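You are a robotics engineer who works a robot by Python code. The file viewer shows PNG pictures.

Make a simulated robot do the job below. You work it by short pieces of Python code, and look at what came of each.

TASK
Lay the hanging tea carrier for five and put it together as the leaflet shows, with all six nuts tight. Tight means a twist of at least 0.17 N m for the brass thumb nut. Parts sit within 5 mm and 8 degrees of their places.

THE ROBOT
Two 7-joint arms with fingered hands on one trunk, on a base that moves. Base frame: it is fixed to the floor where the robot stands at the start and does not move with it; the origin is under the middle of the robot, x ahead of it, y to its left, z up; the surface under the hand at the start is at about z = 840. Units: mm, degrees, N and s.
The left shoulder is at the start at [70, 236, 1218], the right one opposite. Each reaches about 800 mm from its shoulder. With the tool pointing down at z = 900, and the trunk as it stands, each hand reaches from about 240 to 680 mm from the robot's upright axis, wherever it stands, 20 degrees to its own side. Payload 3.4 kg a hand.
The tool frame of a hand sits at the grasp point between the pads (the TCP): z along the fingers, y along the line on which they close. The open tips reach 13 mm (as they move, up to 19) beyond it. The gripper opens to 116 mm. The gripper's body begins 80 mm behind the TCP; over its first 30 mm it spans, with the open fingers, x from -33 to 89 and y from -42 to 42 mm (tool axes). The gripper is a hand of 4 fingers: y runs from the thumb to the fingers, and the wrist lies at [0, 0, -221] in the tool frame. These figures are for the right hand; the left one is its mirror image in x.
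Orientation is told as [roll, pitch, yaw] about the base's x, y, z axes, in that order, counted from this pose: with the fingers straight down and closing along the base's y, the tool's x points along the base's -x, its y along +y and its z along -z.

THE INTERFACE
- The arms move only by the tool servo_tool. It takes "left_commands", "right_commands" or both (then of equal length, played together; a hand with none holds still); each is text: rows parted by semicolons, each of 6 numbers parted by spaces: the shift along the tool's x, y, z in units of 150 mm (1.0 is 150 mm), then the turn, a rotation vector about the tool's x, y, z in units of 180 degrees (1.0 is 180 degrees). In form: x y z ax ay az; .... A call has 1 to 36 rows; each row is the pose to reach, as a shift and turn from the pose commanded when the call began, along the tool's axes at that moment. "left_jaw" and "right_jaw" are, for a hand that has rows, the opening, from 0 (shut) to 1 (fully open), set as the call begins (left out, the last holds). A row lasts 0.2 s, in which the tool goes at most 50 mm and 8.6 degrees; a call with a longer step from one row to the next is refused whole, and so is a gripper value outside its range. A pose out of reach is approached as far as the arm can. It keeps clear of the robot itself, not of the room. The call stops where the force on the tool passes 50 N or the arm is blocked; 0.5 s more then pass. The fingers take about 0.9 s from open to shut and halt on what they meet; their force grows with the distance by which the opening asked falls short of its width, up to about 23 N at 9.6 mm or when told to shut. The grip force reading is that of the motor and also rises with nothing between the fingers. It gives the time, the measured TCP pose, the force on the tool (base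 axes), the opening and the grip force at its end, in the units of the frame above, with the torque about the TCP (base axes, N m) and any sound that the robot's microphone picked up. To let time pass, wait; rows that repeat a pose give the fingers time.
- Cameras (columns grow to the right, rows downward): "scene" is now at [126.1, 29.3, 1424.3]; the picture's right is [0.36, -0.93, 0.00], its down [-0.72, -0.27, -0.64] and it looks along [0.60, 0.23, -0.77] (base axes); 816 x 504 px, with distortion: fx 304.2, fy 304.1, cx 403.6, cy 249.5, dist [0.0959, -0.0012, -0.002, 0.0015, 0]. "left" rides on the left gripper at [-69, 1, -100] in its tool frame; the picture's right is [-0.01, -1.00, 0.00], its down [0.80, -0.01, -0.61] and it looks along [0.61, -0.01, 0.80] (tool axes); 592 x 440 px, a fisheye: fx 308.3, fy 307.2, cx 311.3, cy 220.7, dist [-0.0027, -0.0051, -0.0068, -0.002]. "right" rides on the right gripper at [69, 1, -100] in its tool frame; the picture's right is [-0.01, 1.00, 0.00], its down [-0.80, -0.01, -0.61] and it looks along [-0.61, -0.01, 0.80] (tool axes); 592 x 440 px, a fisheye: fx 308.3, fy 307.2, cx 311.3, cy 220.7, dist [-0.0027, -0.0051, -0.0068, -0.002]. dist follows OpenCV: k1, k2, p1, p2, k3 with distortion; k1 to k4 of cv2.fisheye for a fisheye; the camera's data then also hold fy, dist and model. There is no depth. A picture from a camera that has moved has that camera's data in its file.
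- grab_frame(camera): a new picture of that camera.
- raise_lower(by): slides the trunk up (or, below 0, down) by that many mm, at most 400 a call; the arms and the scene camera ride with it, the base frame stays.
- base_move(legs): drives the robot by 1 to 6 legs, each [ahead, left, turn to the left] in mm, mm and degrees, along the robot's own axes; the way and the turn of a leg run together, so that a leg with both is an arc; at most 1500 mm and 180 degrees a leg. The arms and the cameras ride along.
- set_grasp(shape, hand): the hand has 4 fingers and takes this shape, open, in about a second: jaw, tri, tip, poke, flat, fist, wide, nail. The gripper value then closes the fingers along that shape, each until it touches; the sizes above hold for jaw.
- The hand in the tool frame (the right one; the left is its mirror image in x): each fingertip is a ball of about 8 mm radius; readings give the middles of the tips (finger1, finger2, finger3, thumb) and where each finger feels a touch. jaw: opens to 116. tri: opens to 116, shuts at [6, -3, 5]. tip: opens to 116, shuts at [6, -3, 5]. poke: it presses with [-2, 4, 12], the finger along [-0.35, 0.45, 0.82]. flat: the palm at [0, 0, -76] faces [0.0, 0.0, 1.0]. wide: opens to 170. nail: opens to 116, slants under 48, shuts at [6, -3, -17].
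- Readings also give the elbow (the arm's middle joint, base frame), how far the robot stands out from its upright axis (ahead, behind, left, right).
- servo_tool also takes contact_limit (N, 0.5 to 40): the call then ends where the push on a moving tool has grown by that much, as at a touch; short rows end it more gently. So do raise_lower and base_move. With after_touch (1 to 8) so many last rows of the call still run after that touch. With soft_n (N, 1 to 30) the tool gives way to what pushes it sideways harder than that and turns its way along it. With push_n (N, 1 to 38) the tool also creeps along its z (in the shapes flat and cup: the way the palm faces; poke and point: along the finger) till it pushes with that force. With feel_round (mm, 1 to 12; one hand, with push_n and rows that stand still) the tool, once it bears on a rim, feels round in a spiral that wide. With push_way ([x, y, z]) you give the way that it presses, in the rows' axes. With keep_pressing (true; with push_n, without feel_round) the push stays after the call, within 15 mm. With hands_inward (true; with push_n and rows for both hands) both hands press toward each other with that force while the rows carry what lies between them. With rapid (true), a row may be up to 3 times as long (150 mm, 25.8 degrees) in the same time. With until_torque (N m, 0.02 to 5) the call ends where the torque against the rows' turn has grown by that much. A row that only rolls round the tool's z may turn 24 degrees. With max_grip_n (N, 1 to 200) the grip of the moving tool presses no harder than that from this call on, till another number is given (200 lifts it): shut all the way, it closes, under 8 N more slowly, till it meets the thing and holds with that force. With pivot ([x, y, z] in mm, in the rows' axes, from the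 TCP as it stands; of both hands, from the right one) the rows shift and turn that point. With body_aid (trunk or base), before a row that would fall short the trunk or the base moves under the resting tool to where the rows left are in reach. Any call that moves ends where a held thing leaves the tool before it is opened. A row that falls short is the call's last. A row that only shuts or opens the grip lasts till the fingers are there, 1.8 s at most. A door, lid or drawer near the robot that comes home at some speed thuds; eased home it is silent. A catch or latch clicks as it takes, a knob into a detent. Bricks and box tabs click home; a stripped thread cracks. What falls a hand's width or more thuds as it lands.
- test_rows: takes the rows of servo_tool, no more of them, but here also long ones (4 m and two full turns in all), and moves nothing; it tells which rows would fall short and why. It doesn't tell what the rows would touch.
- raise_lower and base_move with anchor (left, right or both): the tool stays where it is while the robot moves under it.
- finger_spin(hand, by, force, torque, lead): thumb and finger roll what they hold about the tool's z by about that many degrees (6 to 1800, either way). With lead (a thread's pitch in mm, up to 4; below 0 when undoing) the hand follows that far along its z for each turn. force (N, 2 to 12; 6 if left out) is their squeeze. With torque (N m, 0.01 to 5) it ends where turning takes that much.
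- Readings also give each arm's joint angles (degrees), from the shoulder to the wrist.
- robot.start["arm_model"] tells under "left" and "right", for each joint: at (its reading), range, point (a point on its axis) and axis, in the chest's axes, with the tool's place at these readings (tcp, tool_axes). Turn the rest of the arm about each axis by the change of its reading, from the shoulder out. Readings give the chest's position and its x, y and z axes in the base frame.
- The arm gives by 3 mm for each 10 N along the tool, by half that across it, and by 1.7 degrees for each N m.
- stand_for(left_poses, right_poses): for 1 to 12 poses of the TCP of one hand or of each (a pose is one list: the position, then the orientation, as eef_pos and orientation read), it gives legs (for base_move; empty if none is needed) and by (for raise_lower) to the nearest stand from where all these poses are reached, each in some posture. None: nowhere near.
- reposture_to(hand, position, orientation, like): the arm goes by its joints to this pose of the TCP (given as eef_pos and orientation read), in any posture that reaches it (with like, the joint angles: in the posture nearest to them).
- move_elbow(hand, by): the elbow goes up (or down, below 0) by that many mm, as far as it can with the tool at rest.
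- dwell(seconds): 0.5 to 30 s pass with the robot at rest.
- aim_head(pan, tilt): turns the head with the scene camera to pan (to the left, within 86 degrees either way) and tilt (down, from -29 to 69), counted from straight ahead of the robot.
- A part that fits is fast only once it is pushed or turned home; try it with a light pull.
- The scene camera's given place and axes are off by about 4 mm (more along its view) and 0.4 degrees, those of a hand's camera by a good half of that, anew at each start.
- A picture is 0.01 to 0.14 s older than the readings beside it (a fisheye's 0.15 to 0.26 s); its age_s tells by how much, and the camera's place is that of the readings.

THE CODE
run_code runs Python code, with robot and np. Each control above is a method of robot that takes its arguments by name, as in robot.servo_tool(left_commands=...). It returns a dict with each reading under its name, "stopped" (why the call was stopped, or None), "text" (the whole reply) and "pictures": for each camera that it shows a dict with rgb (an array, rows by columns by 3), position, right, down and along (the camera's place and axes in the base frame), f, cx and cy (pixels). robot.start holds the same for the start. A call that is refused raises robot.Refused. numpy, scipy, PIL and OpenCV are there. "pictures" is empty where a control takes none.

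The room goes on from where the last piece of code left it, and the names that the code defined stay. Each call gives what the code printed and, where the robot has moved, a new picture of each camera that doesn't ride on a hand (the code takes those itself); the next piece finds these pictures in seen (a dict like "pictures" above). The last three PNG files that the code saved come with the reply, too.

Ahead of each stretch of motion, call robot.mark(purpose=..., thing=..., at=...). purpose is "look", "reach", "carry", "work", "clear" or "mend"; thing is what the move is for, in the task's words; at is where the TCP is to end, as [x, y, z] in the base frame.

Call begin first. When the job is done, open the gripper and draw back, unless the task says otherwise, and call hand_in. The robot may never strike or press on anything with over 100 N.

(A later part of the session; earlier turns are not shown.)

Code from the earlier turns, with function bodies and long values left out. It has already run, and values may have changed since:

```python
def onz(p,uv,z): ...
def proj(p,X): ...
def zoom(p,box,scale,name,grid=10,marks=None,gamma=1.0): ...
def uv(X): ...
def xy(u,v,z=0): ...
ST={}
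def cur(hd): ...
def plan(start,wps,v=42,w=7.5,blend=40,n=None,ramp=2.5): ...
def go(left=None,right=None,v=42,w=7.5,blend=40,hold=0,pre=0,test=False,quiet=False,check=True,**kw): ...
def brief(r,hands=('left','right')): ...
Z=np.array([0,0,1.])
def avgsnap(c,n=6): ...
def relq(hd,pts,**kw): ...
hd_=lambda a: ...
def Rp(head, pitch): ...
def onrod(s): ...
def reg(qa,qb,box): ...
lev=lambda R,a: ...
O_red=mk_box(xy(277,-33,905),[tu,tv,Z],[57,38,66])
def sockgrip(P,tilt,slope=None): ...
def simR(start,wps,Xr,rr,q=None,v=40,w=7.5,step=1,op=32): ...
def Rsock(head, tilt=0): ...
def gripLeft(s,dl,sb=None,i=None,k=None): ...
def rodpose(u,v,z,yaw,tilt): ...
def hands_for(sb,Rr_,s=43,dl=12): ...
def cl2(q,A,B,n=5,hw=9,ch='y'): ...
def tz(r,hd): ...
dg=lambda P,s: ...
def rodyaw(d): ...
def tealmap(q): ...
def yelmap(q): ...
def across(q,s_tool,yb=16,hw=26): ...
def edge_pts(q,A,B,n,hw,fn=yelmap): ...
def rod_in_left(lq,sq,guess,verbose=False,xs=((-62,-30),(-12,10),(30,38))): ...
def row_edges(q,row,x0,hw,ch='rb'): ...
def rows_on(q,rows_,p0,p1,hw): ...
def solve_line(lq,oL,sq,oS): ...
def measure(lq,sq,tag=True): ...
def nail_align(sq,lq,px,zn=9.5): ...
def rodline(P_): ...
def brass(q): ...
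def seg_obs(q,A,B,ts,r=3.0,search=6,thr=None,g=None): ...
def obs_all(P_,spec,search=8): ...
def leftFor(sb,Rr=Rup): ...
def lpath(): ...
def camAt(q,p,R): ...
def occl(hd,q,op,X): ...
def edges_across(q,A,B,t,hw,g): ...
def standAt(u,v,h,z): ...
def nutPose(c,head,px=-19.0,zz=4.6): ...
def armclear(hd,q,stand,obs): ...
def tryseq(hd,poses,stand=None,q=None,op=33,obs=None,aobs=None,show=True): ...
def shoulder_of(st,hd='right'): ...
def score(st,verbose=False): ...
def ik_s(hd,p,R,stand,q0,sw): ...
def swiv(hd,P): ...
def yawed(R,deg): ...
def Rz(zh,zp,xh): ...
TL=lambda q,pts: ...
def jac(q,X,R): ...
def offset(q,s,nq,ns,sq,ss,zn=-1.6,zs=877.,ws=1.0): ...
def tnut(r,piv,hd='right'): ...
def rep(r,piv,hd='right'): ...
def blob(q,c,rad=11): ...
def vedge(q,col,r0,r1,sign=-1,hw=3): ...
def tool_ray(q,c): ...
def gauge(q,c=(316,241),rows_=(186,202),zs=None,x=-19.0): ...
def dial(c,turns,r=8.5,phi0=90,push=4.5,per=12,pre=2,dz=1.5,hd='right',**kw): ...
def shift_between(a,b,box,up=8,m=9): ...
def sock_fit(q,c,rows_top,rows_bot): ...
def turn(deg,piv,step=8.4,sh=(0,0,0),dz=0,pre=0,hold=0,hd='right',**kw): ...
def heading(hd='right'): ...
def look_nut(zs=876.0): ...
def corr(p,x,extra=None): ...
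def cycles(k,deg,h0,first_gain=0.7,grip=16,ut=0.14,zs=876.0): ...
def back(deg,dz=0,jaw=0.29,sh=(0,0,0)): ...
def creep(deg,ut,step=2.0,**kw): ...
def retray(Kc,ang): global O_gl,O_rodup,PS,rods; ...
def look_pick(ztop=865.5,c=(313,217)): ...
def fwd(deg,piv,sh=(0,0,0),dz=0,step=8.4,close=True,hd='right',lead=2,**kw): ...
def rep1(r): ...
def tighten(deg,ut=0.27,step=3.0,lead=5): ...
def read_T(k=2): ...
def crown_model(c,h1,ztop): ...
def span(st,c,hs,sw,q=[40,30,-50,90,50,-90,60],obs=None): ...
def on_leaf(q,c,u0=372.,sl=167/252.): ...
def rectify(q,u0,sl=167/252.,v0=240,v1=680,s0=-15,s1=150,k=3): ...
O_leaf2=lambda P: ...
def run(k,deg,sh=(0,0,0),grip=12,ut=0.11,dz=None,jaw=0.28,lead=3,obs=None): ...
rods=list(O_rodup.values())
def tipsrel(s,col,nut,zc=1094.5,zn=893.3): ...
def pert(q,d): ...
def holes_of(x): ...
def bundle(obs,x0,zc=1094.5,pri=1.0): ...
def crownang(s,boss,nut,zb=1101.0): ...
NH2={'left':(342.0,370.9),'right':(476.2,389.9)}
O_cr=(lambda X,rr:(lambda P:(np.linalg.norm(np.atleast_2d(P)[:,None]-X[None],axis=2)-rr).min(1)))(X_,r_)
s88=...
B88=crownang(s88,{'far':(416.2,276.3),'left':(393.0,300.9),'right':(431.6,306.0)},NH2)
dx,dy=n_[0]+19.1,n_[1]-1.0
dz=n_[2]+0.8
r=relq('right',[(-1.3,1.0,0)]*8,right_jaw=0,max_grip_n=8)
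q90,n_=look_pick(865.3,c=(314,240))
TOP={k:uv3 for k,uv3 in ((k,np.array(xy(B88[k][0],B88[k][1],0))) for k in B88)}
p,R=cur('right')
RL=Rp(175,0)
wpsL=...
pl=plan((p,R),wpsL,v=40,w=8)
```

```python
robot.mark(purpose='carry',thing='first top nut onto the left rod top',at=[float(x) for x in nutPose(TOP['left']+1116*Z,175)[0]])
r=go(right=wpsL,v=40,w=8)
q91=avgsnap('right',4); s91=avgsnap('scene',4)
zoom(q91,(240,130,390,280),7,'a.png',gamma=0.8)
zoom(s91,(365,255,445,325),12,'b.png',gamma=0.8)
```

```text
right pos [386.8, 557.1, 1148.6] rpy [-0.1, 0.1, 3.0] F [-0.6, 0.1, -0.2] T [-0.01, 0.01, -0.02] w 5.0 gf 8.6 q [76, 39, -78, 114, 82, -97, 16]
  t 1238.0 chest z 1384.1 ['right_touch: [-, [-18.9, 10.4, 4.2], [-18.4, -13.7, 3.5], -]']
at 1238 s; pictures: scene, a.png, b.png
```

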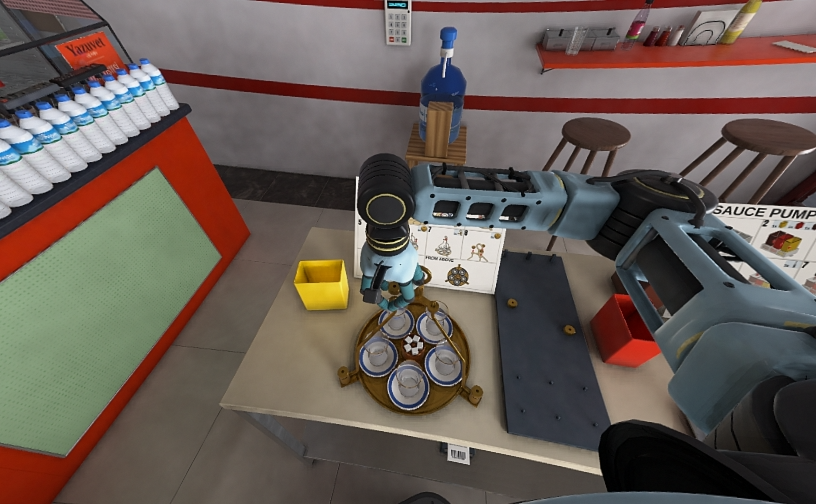

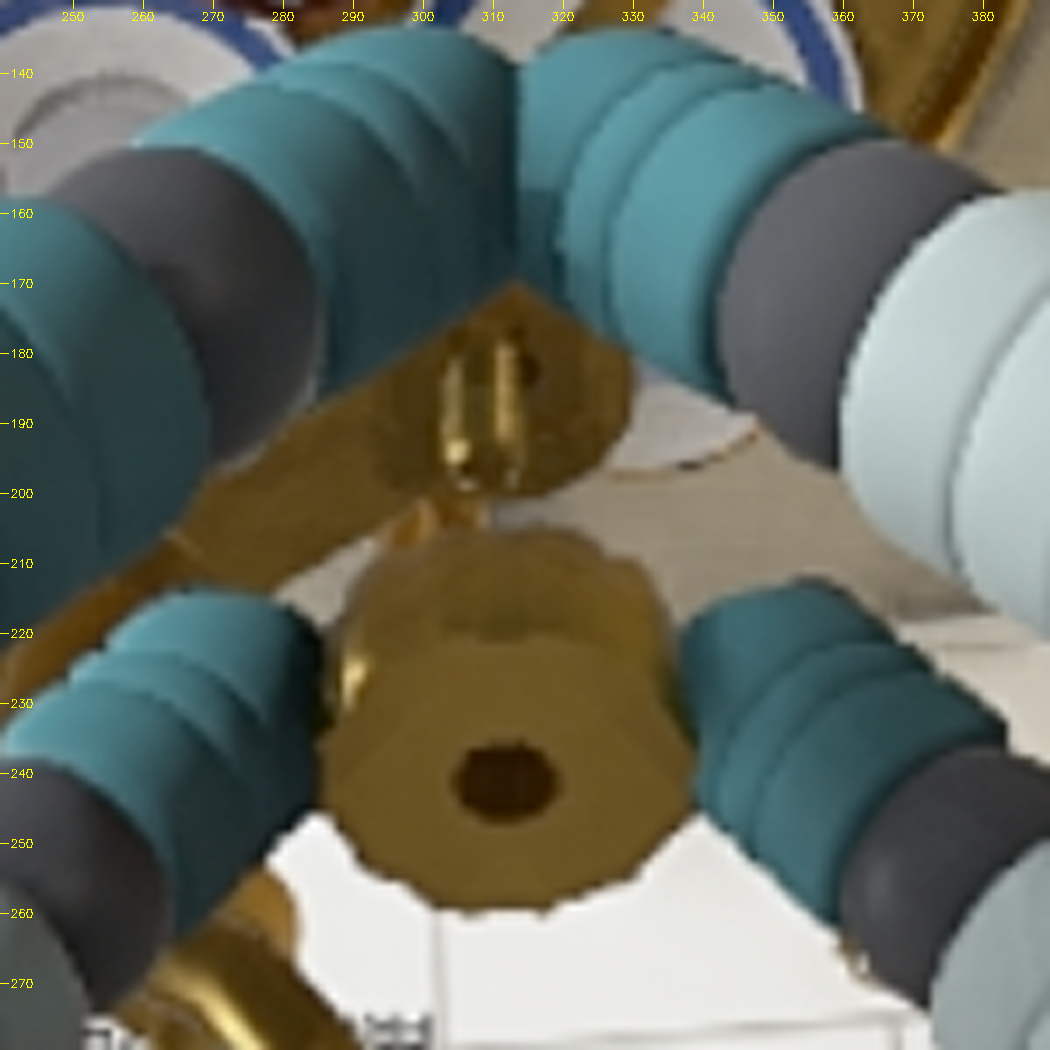

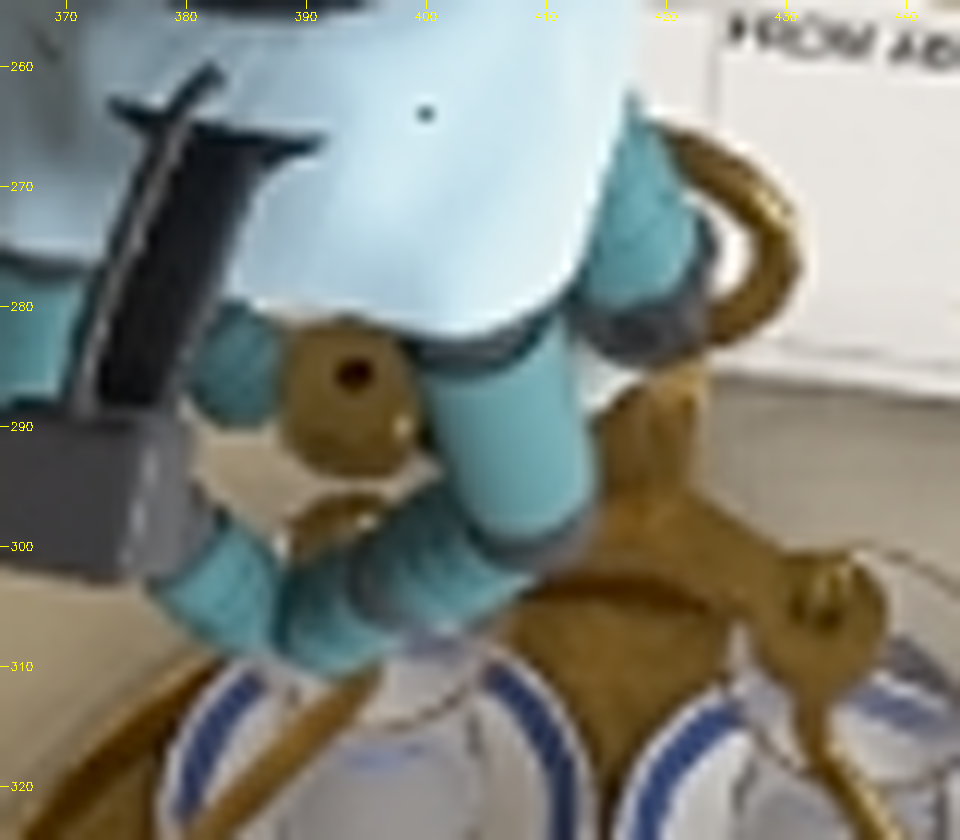

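```python
def look_top(q,tip,zt=1116.,zn=-1.4,c=(312,241)):
    h_=blob(q,blob(q,c,14)); p,R=q['tcp']; o,d=tool_ray(q,h_); n=o+d*(zn-o[2])/d[2]
    S=R.T@(onz(q,tip,zt)-p); print('hole',np.round(h_,1),'nut',np.round(n,2),'stud',np.round(S,2),'offset',np.round(S-n,2),'stud uv',np.round(uv(p+R@S),1)); return S-n
print(np.round(uv(TOP['left']),1))
for zt in (1114,1116,1118): look_top(q91,(307.9,196),zt)
look_top(q91,(308.3,181),1101)
mk=[proj(q91,TOP[k]+1101*Z+10.3*hd_(b))[0] for k in TOP for b in range(0,360,20)]
zoom(q91,(150,100,400,330),4,'a.png',gamma=0.8,marks=mk)
zoom(q91,(285,165,335,215),18,'b.png',gamma=0.7)
```

```text
[150.6 497.1   0. ]
hole [311.8 241.3] nut [-19.7  -0.1  -1.4] stud [-19.6  -2.   34.6] offset [ 0.  -1.9 36. ] stud uv [ 149.1  492.4 1114. ]
hole [311.8 241.3] nut [-19.7  -0.1  -1.4] stud [-18.4  -1.9  32.6] offset [ 1.3 -1.9 34. ] stud uv [ 147.8  492.6 1116. ]
hole [311.8 241.3] nut [-19.7  -0.1  -1.4] stud [-17.1  -1.9  30.6] offset [ 2.6 -1.8 32. ] stud uv [ 146.5  492.8 1118. ]
hole [311.8 241.3] nut [-19.7  -0.1  -1.4] stud [-18.1  -1.8  47.6] offset [ 1.6 -1.7 49. ] stud uv [ 147.5  492.7 1101. ]
at 1238 s; pictures: a.png, b.png
```

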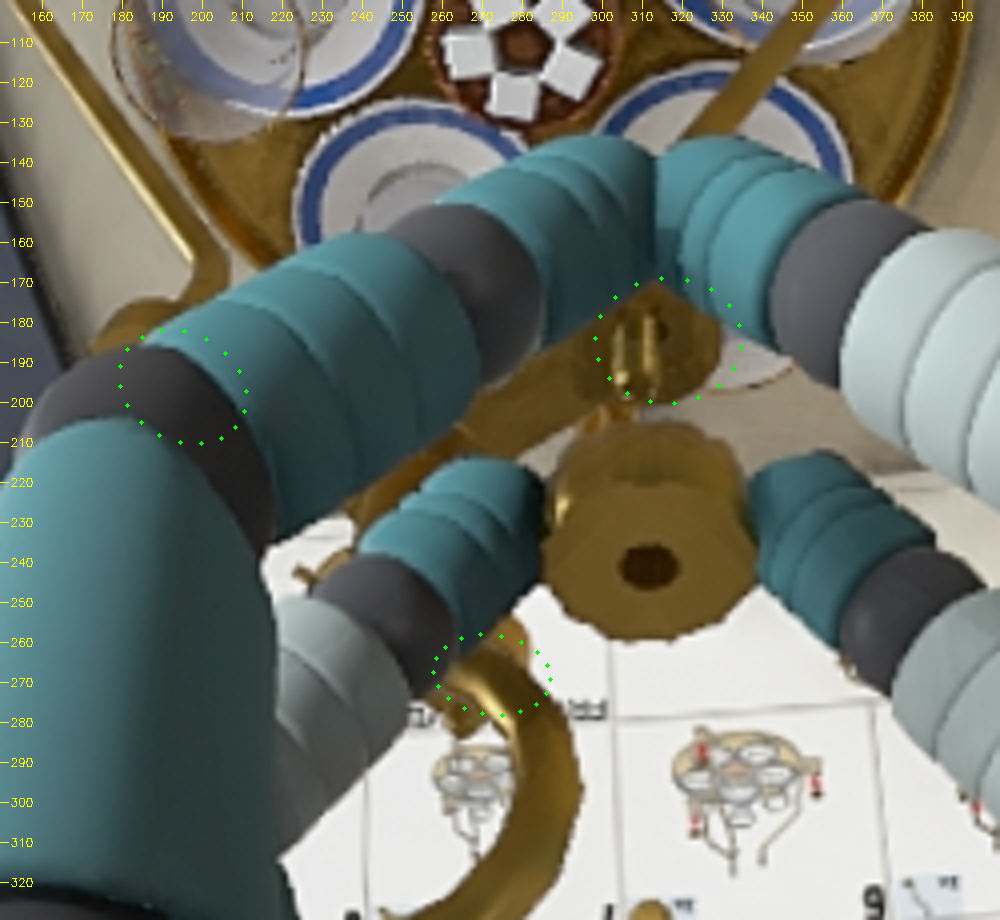

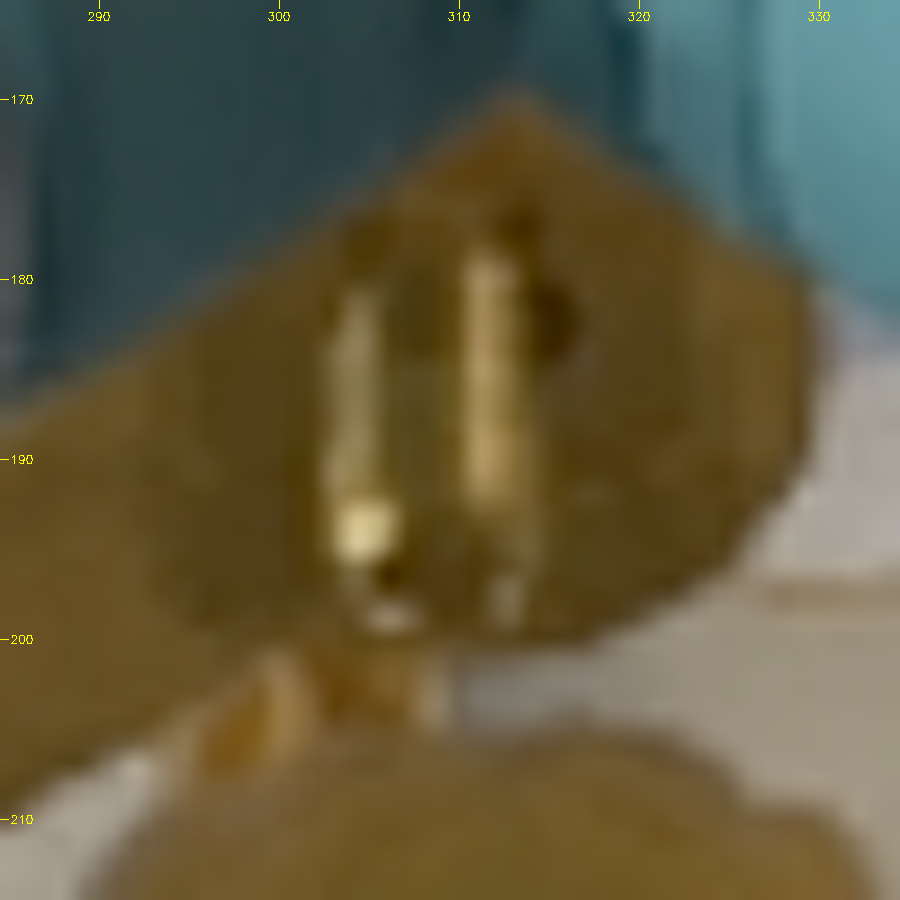

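```python
look_top(q91,(310.5,183.3),1101); look_top(q91,(308.5,196.5),1116)
zs=[3,8,13,16,18,20,22,24,26,27.5,29,30.5,32]
r=relq('right',[(0.4*min(1,(i+1)/2),-1.5*min(1,(i+1)/2),z) for i,z in enumerate(zs)],contact_limit=3.5); brief(r,('right',))
q92=avgsnap('right',4); s92=avgsnap('scene',4)
zoom(q92,(240,130,390,280),7,'a.png',gamma=0.8)
zoom(s92,(365,255,445,325),12,'b.png',gamma=0.8)
```

```text
hole [311.8 241.3] nut [-19.7  -0.1  -1.4] stud [-19.6  -0.6  47.6] offset [ 0.1 -0.5 49. ] stud uv [ 149.1  493.8 1101. ]
hole [311.8 241.3] nut [-19.7  -0.1  -1.4] stud [-18.7  -1.6  32.6] offset [ 1.  -1.6 34. ] stud uv [ 148.1  492.9 1116. ]
right pos [388.7, 556.7, 1122.6] rpy [-0.2, 0.0, 3.0] F [-2.0, 1.1, 0.6] T [0.03, 0.0, 0.01] w 5.0 gf 8.1 q [74, 39, -80, 113, 78, -94, 16]
  t 1241.2 chest z 1384.0 ['right_touch: [-, [-18.4, 11.4, 3.5], [-18.1, -13.1, 3.8], -]', "stopped in row 13 (right hand): the force on the tool changed by as much as was asked; the commanded pose now lies on the row's line, as far along as the tool got"]
at 1241 s; pictures: scene, a.png, b.png
```

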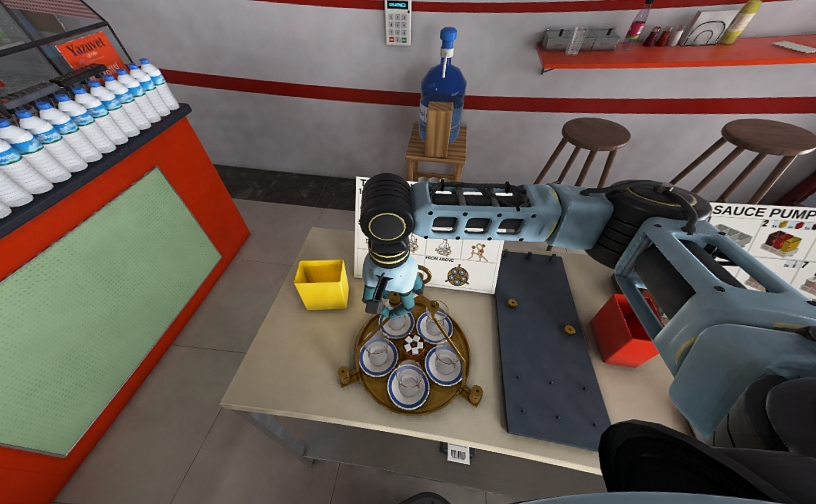

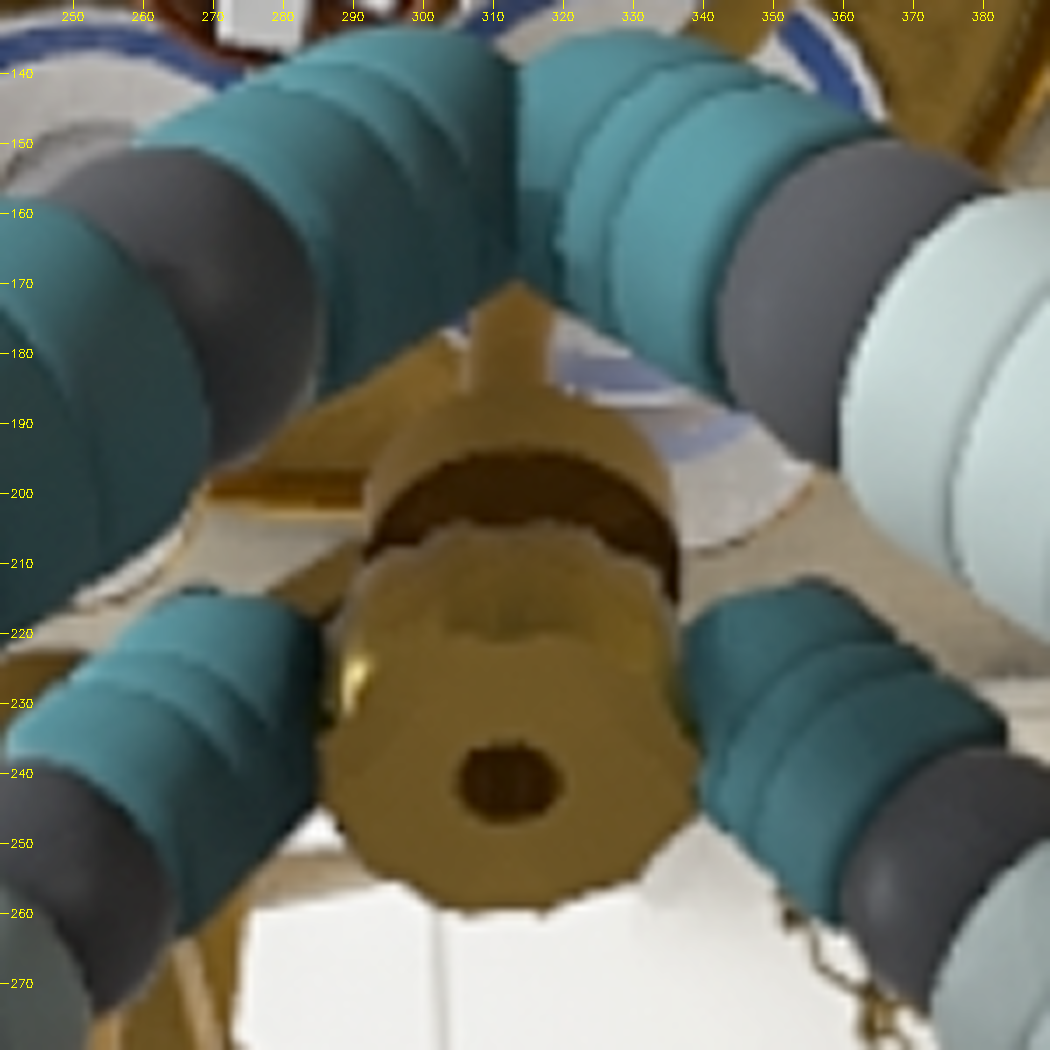

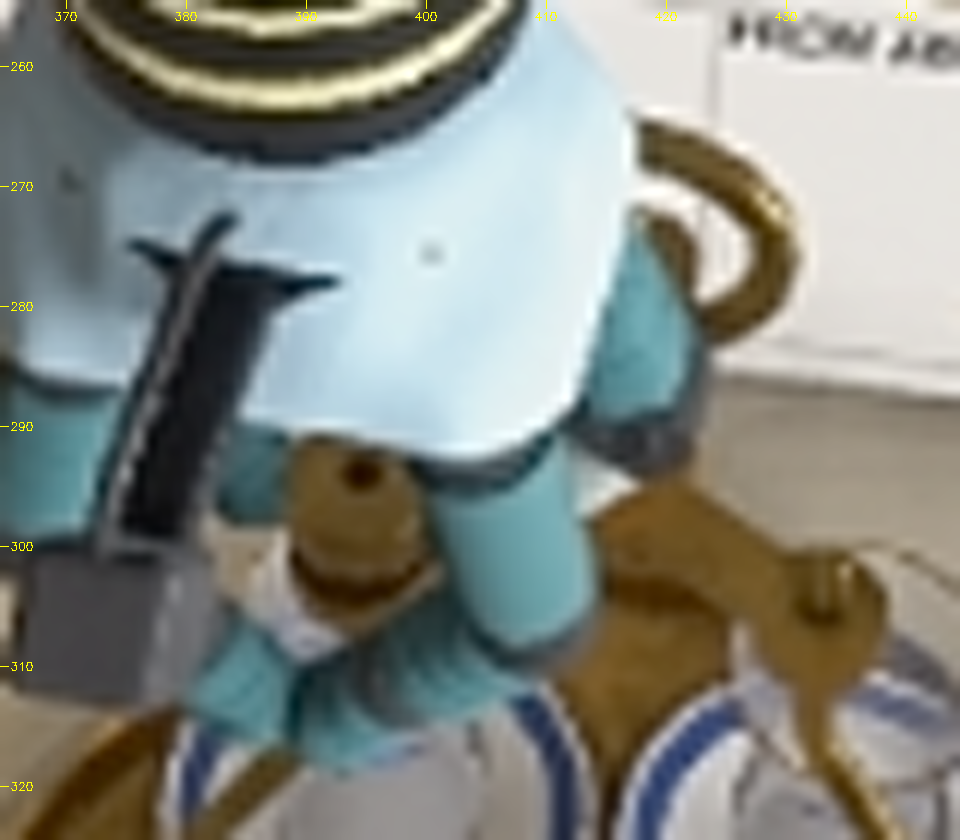

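```python
def hgt(zs=1101.,rb=11.0,show=False):
    q=avgsnap('right',3); h_=blob(q,blob(q,(314,241),14)); p,R=q['tcp']
    e=vedge(q,h_[0]+1,h_[1]-53,h_[1]-39)
    S=onz(q,(h_[0],e),zs)-rb*R[:,0]; t=R.T@(S-p); o,d=tool_ray(q,h_); n=o+d*(t[0]-o[0])/d[0]
    print('   look',np.round(h_,1),round(e,1),'nut',np.round(n,1),'height %.2f'%(t[2]-n[2]),'rows %.1f'%(h_[1]-e))
    if show: zoom(q,(240,130,390,280),7,'a.png',gamma=0.8,marks=[h_,(h_[0],e)])
    return q
hgt()
robot.mark(purpose='work',thing='left top nut (screw it down)',at=[388.7,556.7,1120])
piv=np.array([-19.1,-0.8])
r=fwd(86,piv,sh=(0.4,0.2,0),close=False,push_n=3,max_grip_n=11,right_jaw=0.0,until_torque=0.2); rep1(r); print(ST['right_eef_pos'])
q93=hgt(show=True)
```

```text
   look [312.1 241.4] 194.0 nut [-21.1   0.1   0.2] height 21.36 rows 47.3
t 1244.1 head 89 F [-0.4  0.  -3.4] Tn 0.01 touch [-18.7  -0.7   4.4] elb [ 154.  208. 1305.] q7 96.7 
[406.2, 576.8, 1119.9]
   look [311.6 242.8] 194.2 nut [-19.5  -0.1  -2.6] height 21.47 rows 48.6
at 1244 s; pictures: scene, a.png
```

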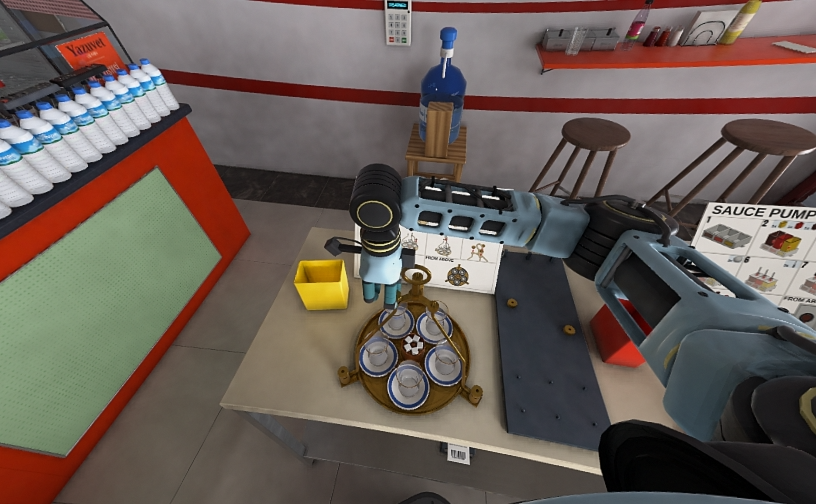

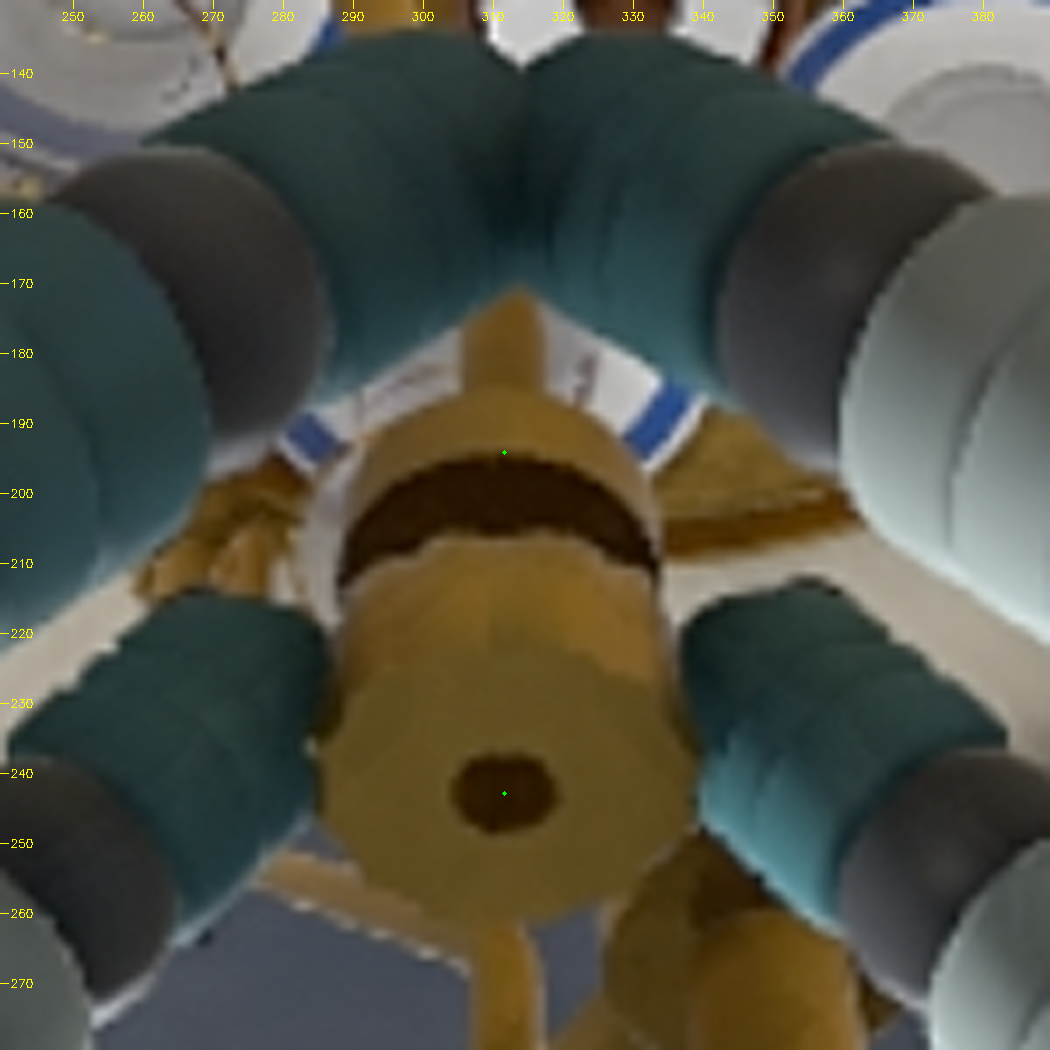

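```python
r=back(88,dz=-0.8,jaw=0.275); rep1(r)
q94=hgt(show=True)
```

```text
t 1246.7 head 177 F [-0.3 -0.1  0.8] Tn -0.03 touch None elb [ 156.  187. 1317.] q7 13.4 
   look [314.5 244.6] 196.5 nut [-20.2   1.1  -3. ] height 20.87 rows 48.0
at 1247 s; pictures: scene, a.png
```

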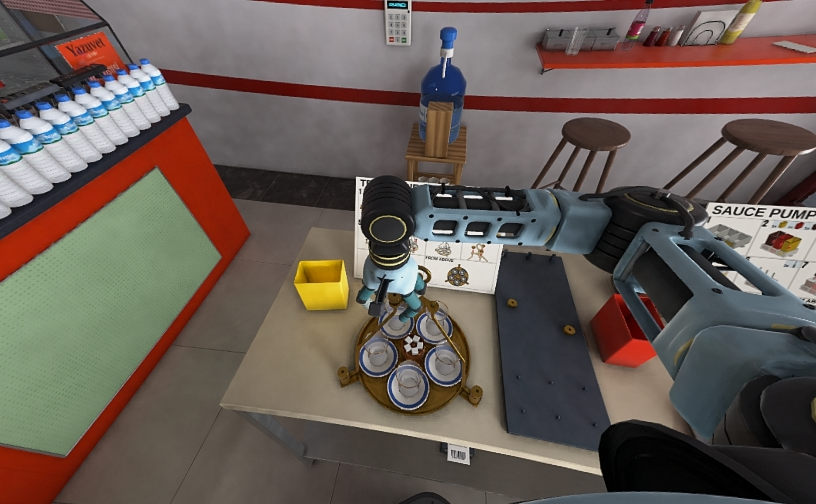

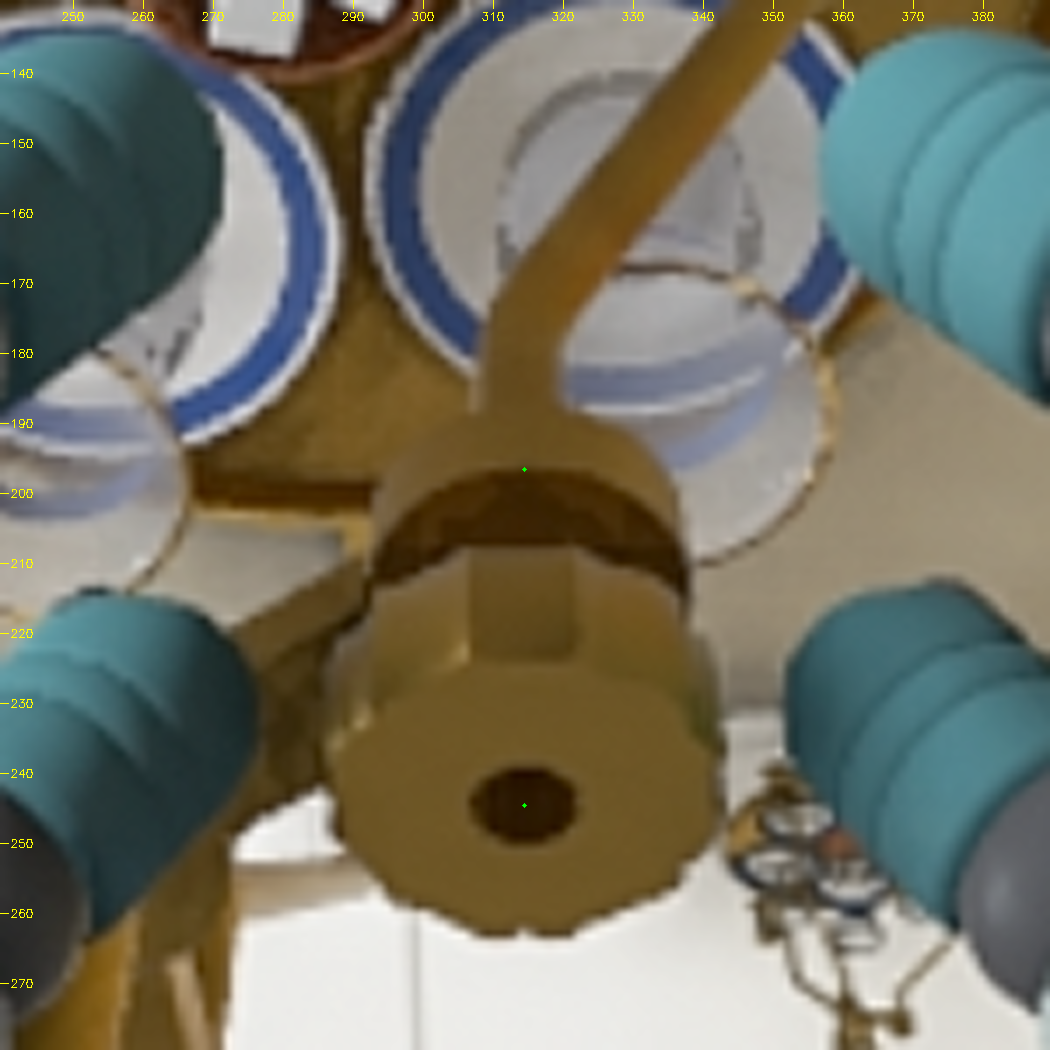

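```python
piv=np.array([-19.1,0.2])
run(4,88,sh=(-0.8,0,-1.0),jaw=0.275,lead=3,obs=[O_cr])
q95=hgt(show=True)
```

```text
t 1250.2 head 89 F [-2.1 -1.1  1.8] Tn 0.04 touch [-18.6  -0.5   4. ] elb [ 152.  208. 1302.] q7 96.9 
t 1256.4 head 89 F [-2.1 -1.2 -0.6] Tn 0.03 touch [-18.6   0.2   4.4] elb [ 153.  209. 1303.] q7 96.9 
t 1263.3 head 89 F [-2.5  0.9 -1. ] Tn 0.02 touch [-19.   -0.4   4.4] elb [ 154.  211. 1304.] q7 96.9 
t 1269.3 head 89 F [ 0.  -1.1  1.2] Tn 0.04 touch [-19.    0.1   3.6] elb [ 157.  206. 1303.] q7 97.1 
arm room 109 head 176.9
   look [313.4 242.8] 195.2 nut [-20.7   0.6  -1.2] height 21.08 rows 47.6
at 1272 s; pictures: scene, a.png
```

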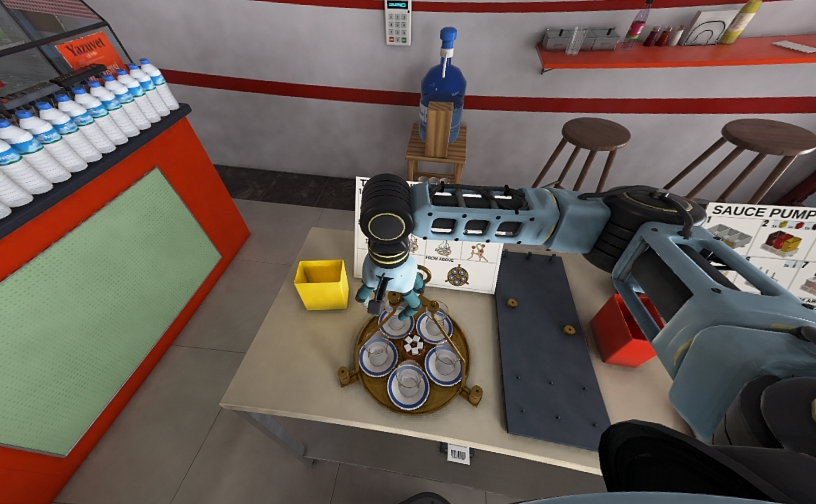

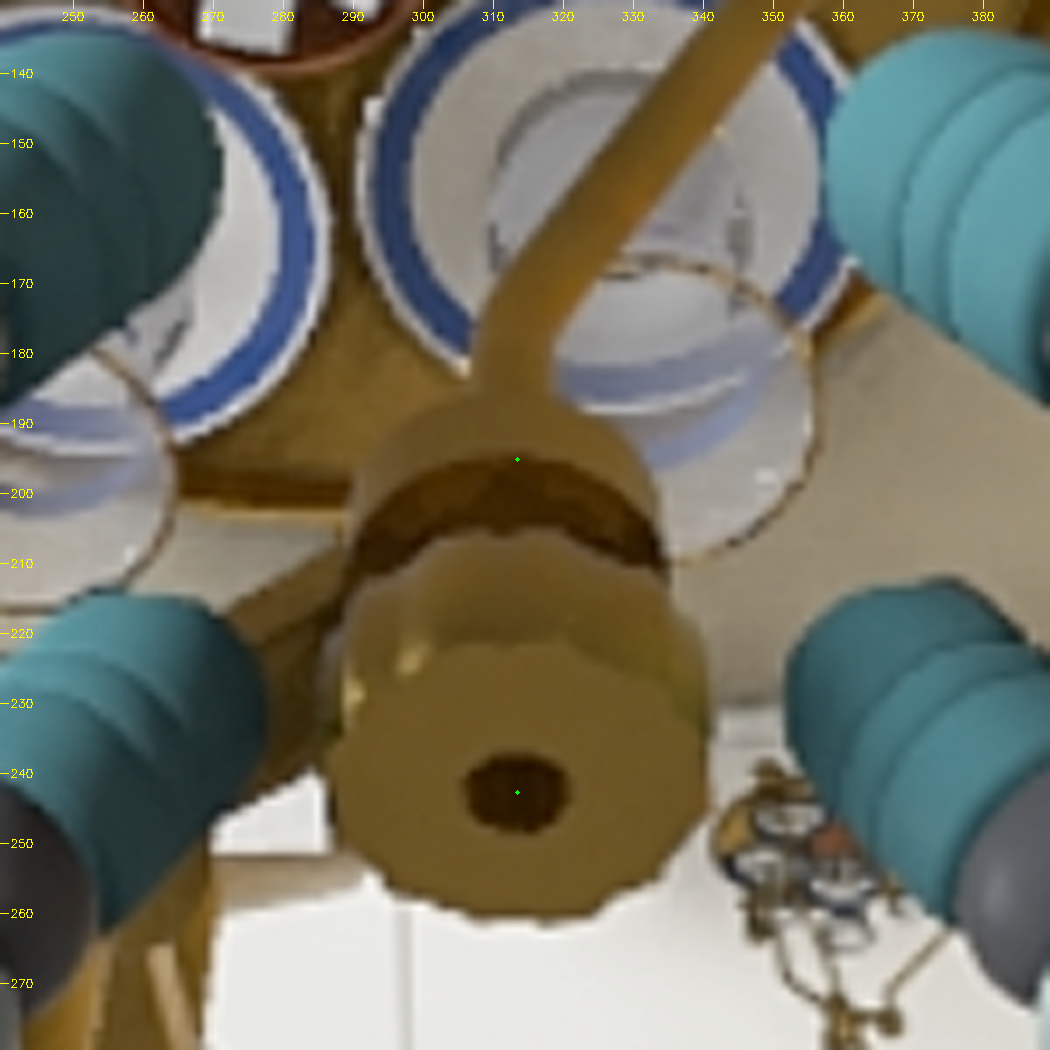

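```python
run(6,88,sh=(-0.3,0,0),jaw=0.275,lead=3,obs=[O_cr])
q96=hgt(show=True)
```

```text
t 1275.4 head 89 F [-1.6 -1.  -0.7] Tn 0.06 touch [-18.6  -0.3   3.5] elb [ 152.  209. 1305.] q7 96.9 
t 1281.7 head 89 F [-1.2 -0.1  1.9] Tn 0.00 touch [-18.6  -0.5   4.6] elb [ 152.  209. 1302.] q7 96.9 
t 1288.0 head 89 F [-0.3  0.6 -0.8] Tn 0.02 touch [-18.8  -0.1   4.2] elb [ 153.  207. 1304.] q7 96.9 
t 1294.2 head 89 F [0.  0.6 1.4] Tn 0.01 touch [-18.1   0.1   3.4] elb [ 153.  210. 1303.] q7 97.1 
t 1300.3 head 89 F [-2.5  0.4  1.5] Tn 0.01 touch [-18.7   0.2   4.4] elb [ 155.  212. 1304.] q7 97.0 
t 1306.4 head 89 F [-1.6  0.8 -0.9] Tn 0.05 touch [-19.5  -1.    5.3] elb [ 159.  211. 1305.] q7 96.9 
arm room 108 head 177.0
   look [314.8 241.9] 195.4 nut [-19.1   1.3  -2.4] height 19.60 rows 46.4
at 1309 s; pictures: scene, a.png
```

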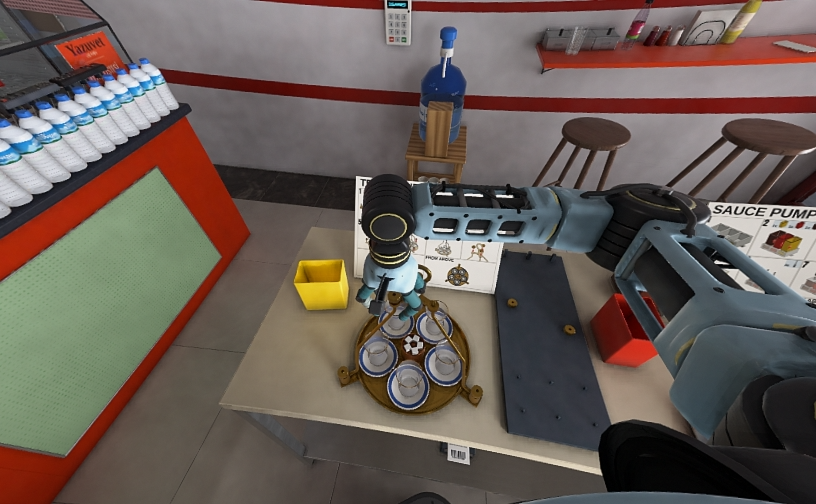

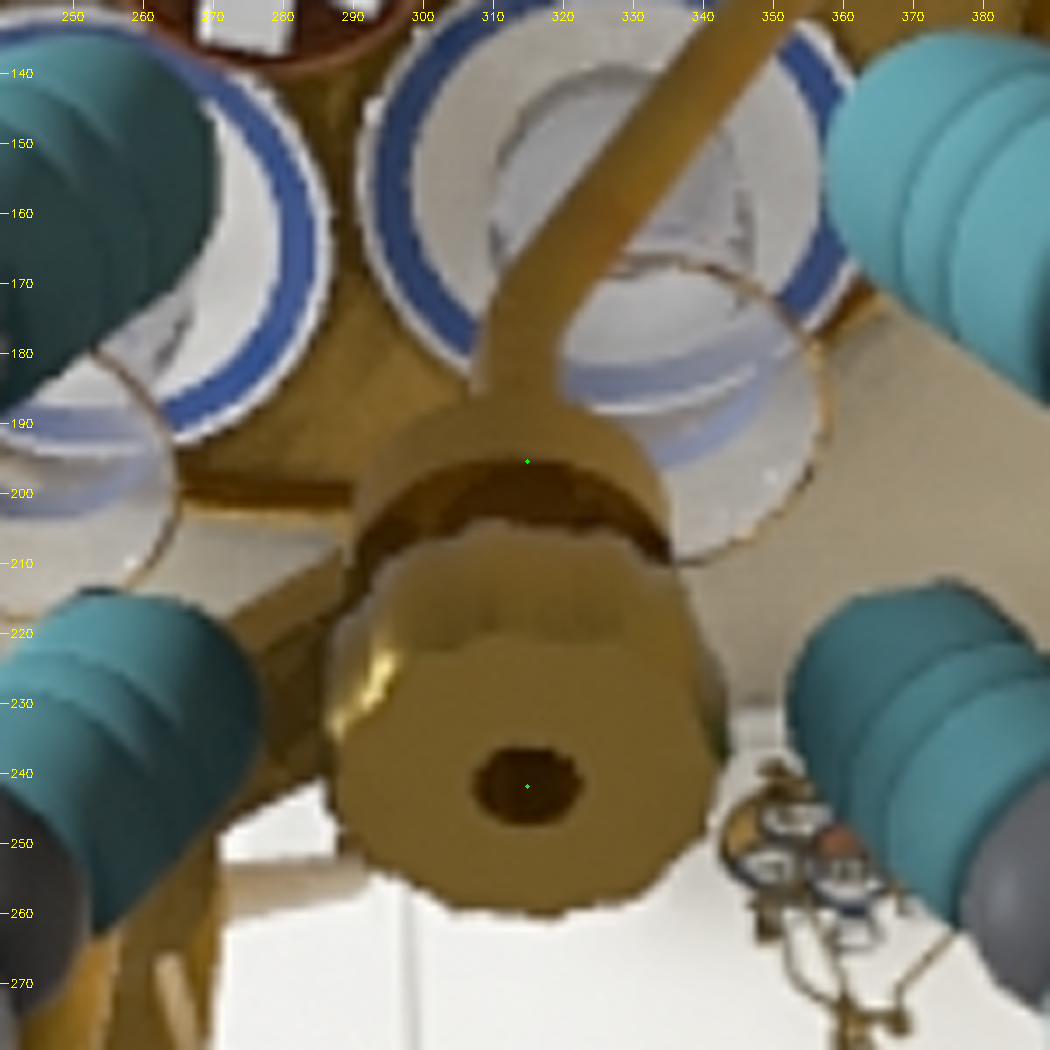

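```python
run(8,88,jaw=0.275,lead=3,obs=[O_cr])
q97=hgt(show=True)
```

```text
t 1312.4 head 89 F [-1.3 -0.5  1.4] Tn 0.02 touch [-18.5  -0.2   4.1] elb [ 153.  207. 1306.] q7 96.9 
t 1318.5 head 89 F [-2.1  0.   1.3] Tn 0.03 touch [-18.5   0.    3.8] elb [ 154.  207. 1303.] q7 97.0 
t 1324.6 head 89 F [-1.2 -0.1  1.1] Tn 0.03 touch [-18.5   0.2   3.8] elb [ 155.  209. 1304.] q7 96.9 
t 1330.7 head 89 F [-1.8  0.4 -0.4] Tn 0.02 touch [-18.   -1.7   3.8] elb [ 152.  208. 1304.] q7 96.8 
t 1336.8 head 89 F [-1.4  0.9  1.3] Tn 0.00 touch [-18.   -0.9   4.2] elb [ 153.  210. 1299.] q7 96.8 
t 1342.9 head 89 F [-0.6  0.1 -0.2] Tn 0.01 touch [-18.8  -0.2   4. ] elb [ 155.  208. 1302.] q7 97.1 
t 1349.1 head 89 F [-2.6  0.1 -0.4] Tn 0.05 touch [-18.7  -1.1   4.2] elb [ 156.  208. 1306.] q7 96.8 
t 1355.3 head 89 F [ 0.8 -0.2  2.5] Tn 0.01 touch [-18.7  -0.4   4. ] elb [ 153.  211. 1303.] q7 96.8 
arm room 107 head 177.0
   look [311.9 244.5] 199.5 nut [-20.3  -0.   -2.8] height 18.38 rows 45.0
at 1358 s; pictures: scene, a.png
```

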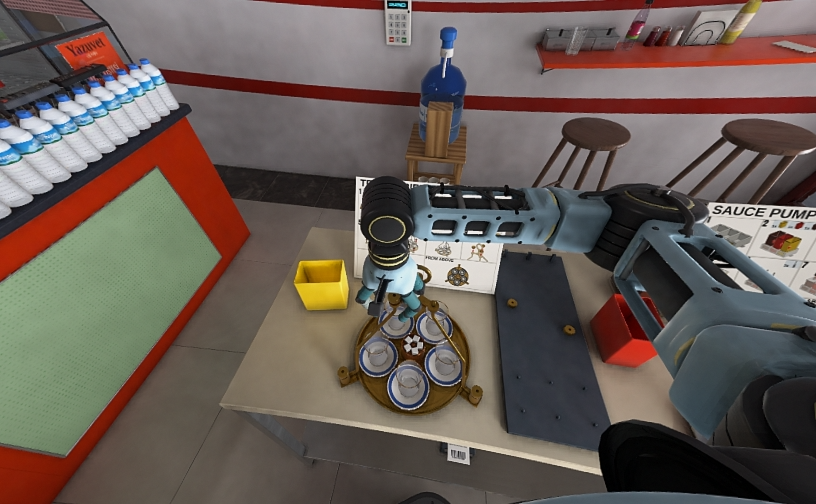

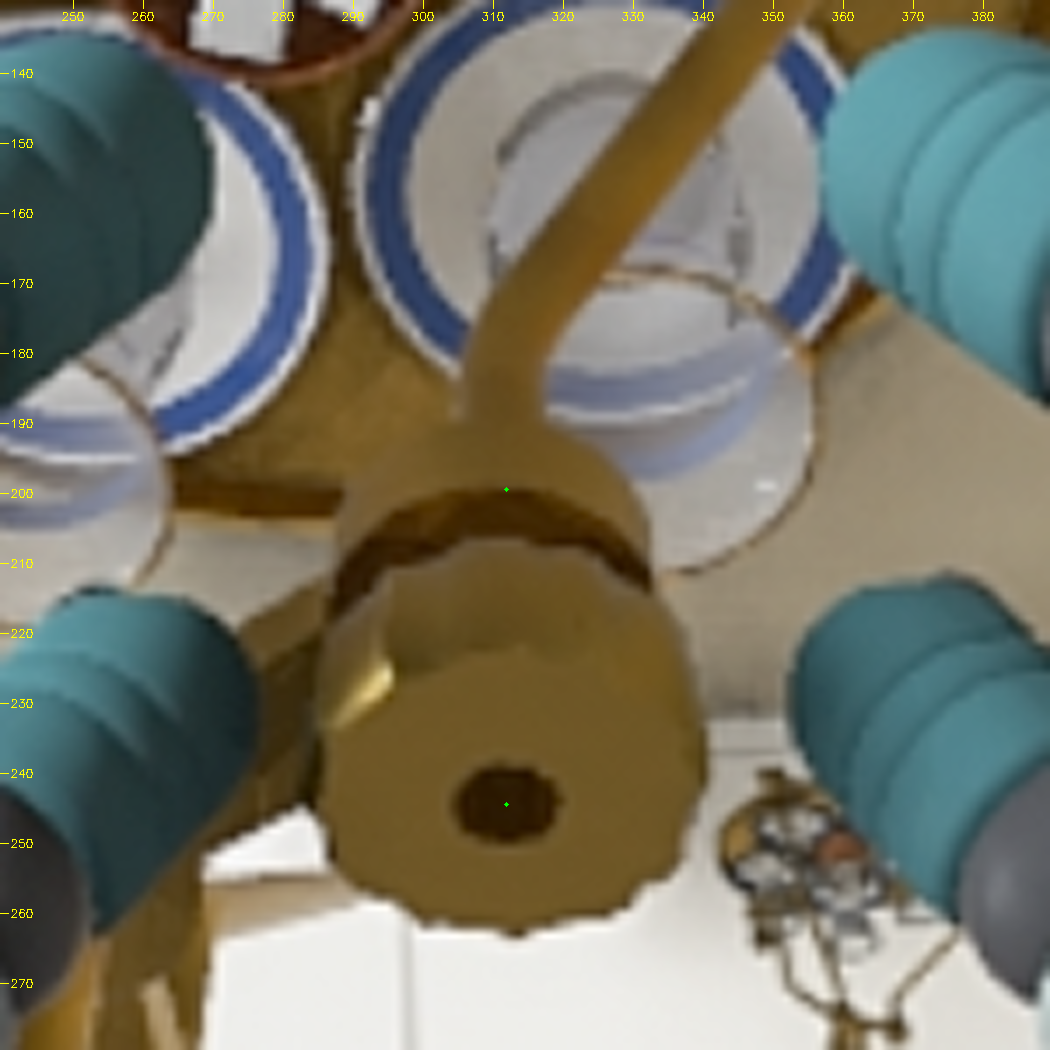

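```python
run(10,88,sh=(-0.4,-0.4,-0.5),jaw=0.275,lead=3,obs=[O_cr])
q98=hgt(show=True)
```

```text
t 1361.4 head 89 F [-0.9  1.   1.2] Tn 0.03 touch [-19.   -1.6   4.4] elb [ 153.  209. 1302.] q7 96.6 
t 1367.6 head 89 F [-2.2 -1.3 -0.2] Tn 0.04 touch [-18.4   0.6   4.5] elb [ 154.  212. 1303.] q7 96.5 
t 1374.0 head 89 F [ 0.5 -0.2  0.1] Tn 0.04 touch [-18.2  -0.5   4. ] elb [ 151.  209. 1304.] q7 96.5 
t 1380.0 head 89 F [-2.1 -0.5  0.7] Tn 0.06 touch [-17.8  -1.1   3.9] elb [ 154.  208. 1304.] q7 97.0 
t 1386.1 head 89 F [-0.6 -0.8  1. ] Tn 0.04 touch [-18.3   0.2   3.7] elb [ 156.  208. 1308.] q7 96.9 
t 1392.2 head 89 F [ 0.9 -0.9  2.4] Tn 0.11 touch [-19.    0.8   4.4] elb [ 153.  209. 1302.] q7 96.8 
t 1398.0 head 116 F [-0.6 -1.1 -0.9] Tn 0.06 touch [-18.2   0.3   3.6] elb [ 154.  206. 1311.] q7 71.7 ['stopped in row 12 (right hand): the torque grew by the amount asked; the commanded pose is now the measured one']
STOP
   look [314.7 243. ] 200.8 nut [-20.8   1.2  -1.3] height 16.56 rows 42.2
at 1398 s; pictures: scene, a.png
```

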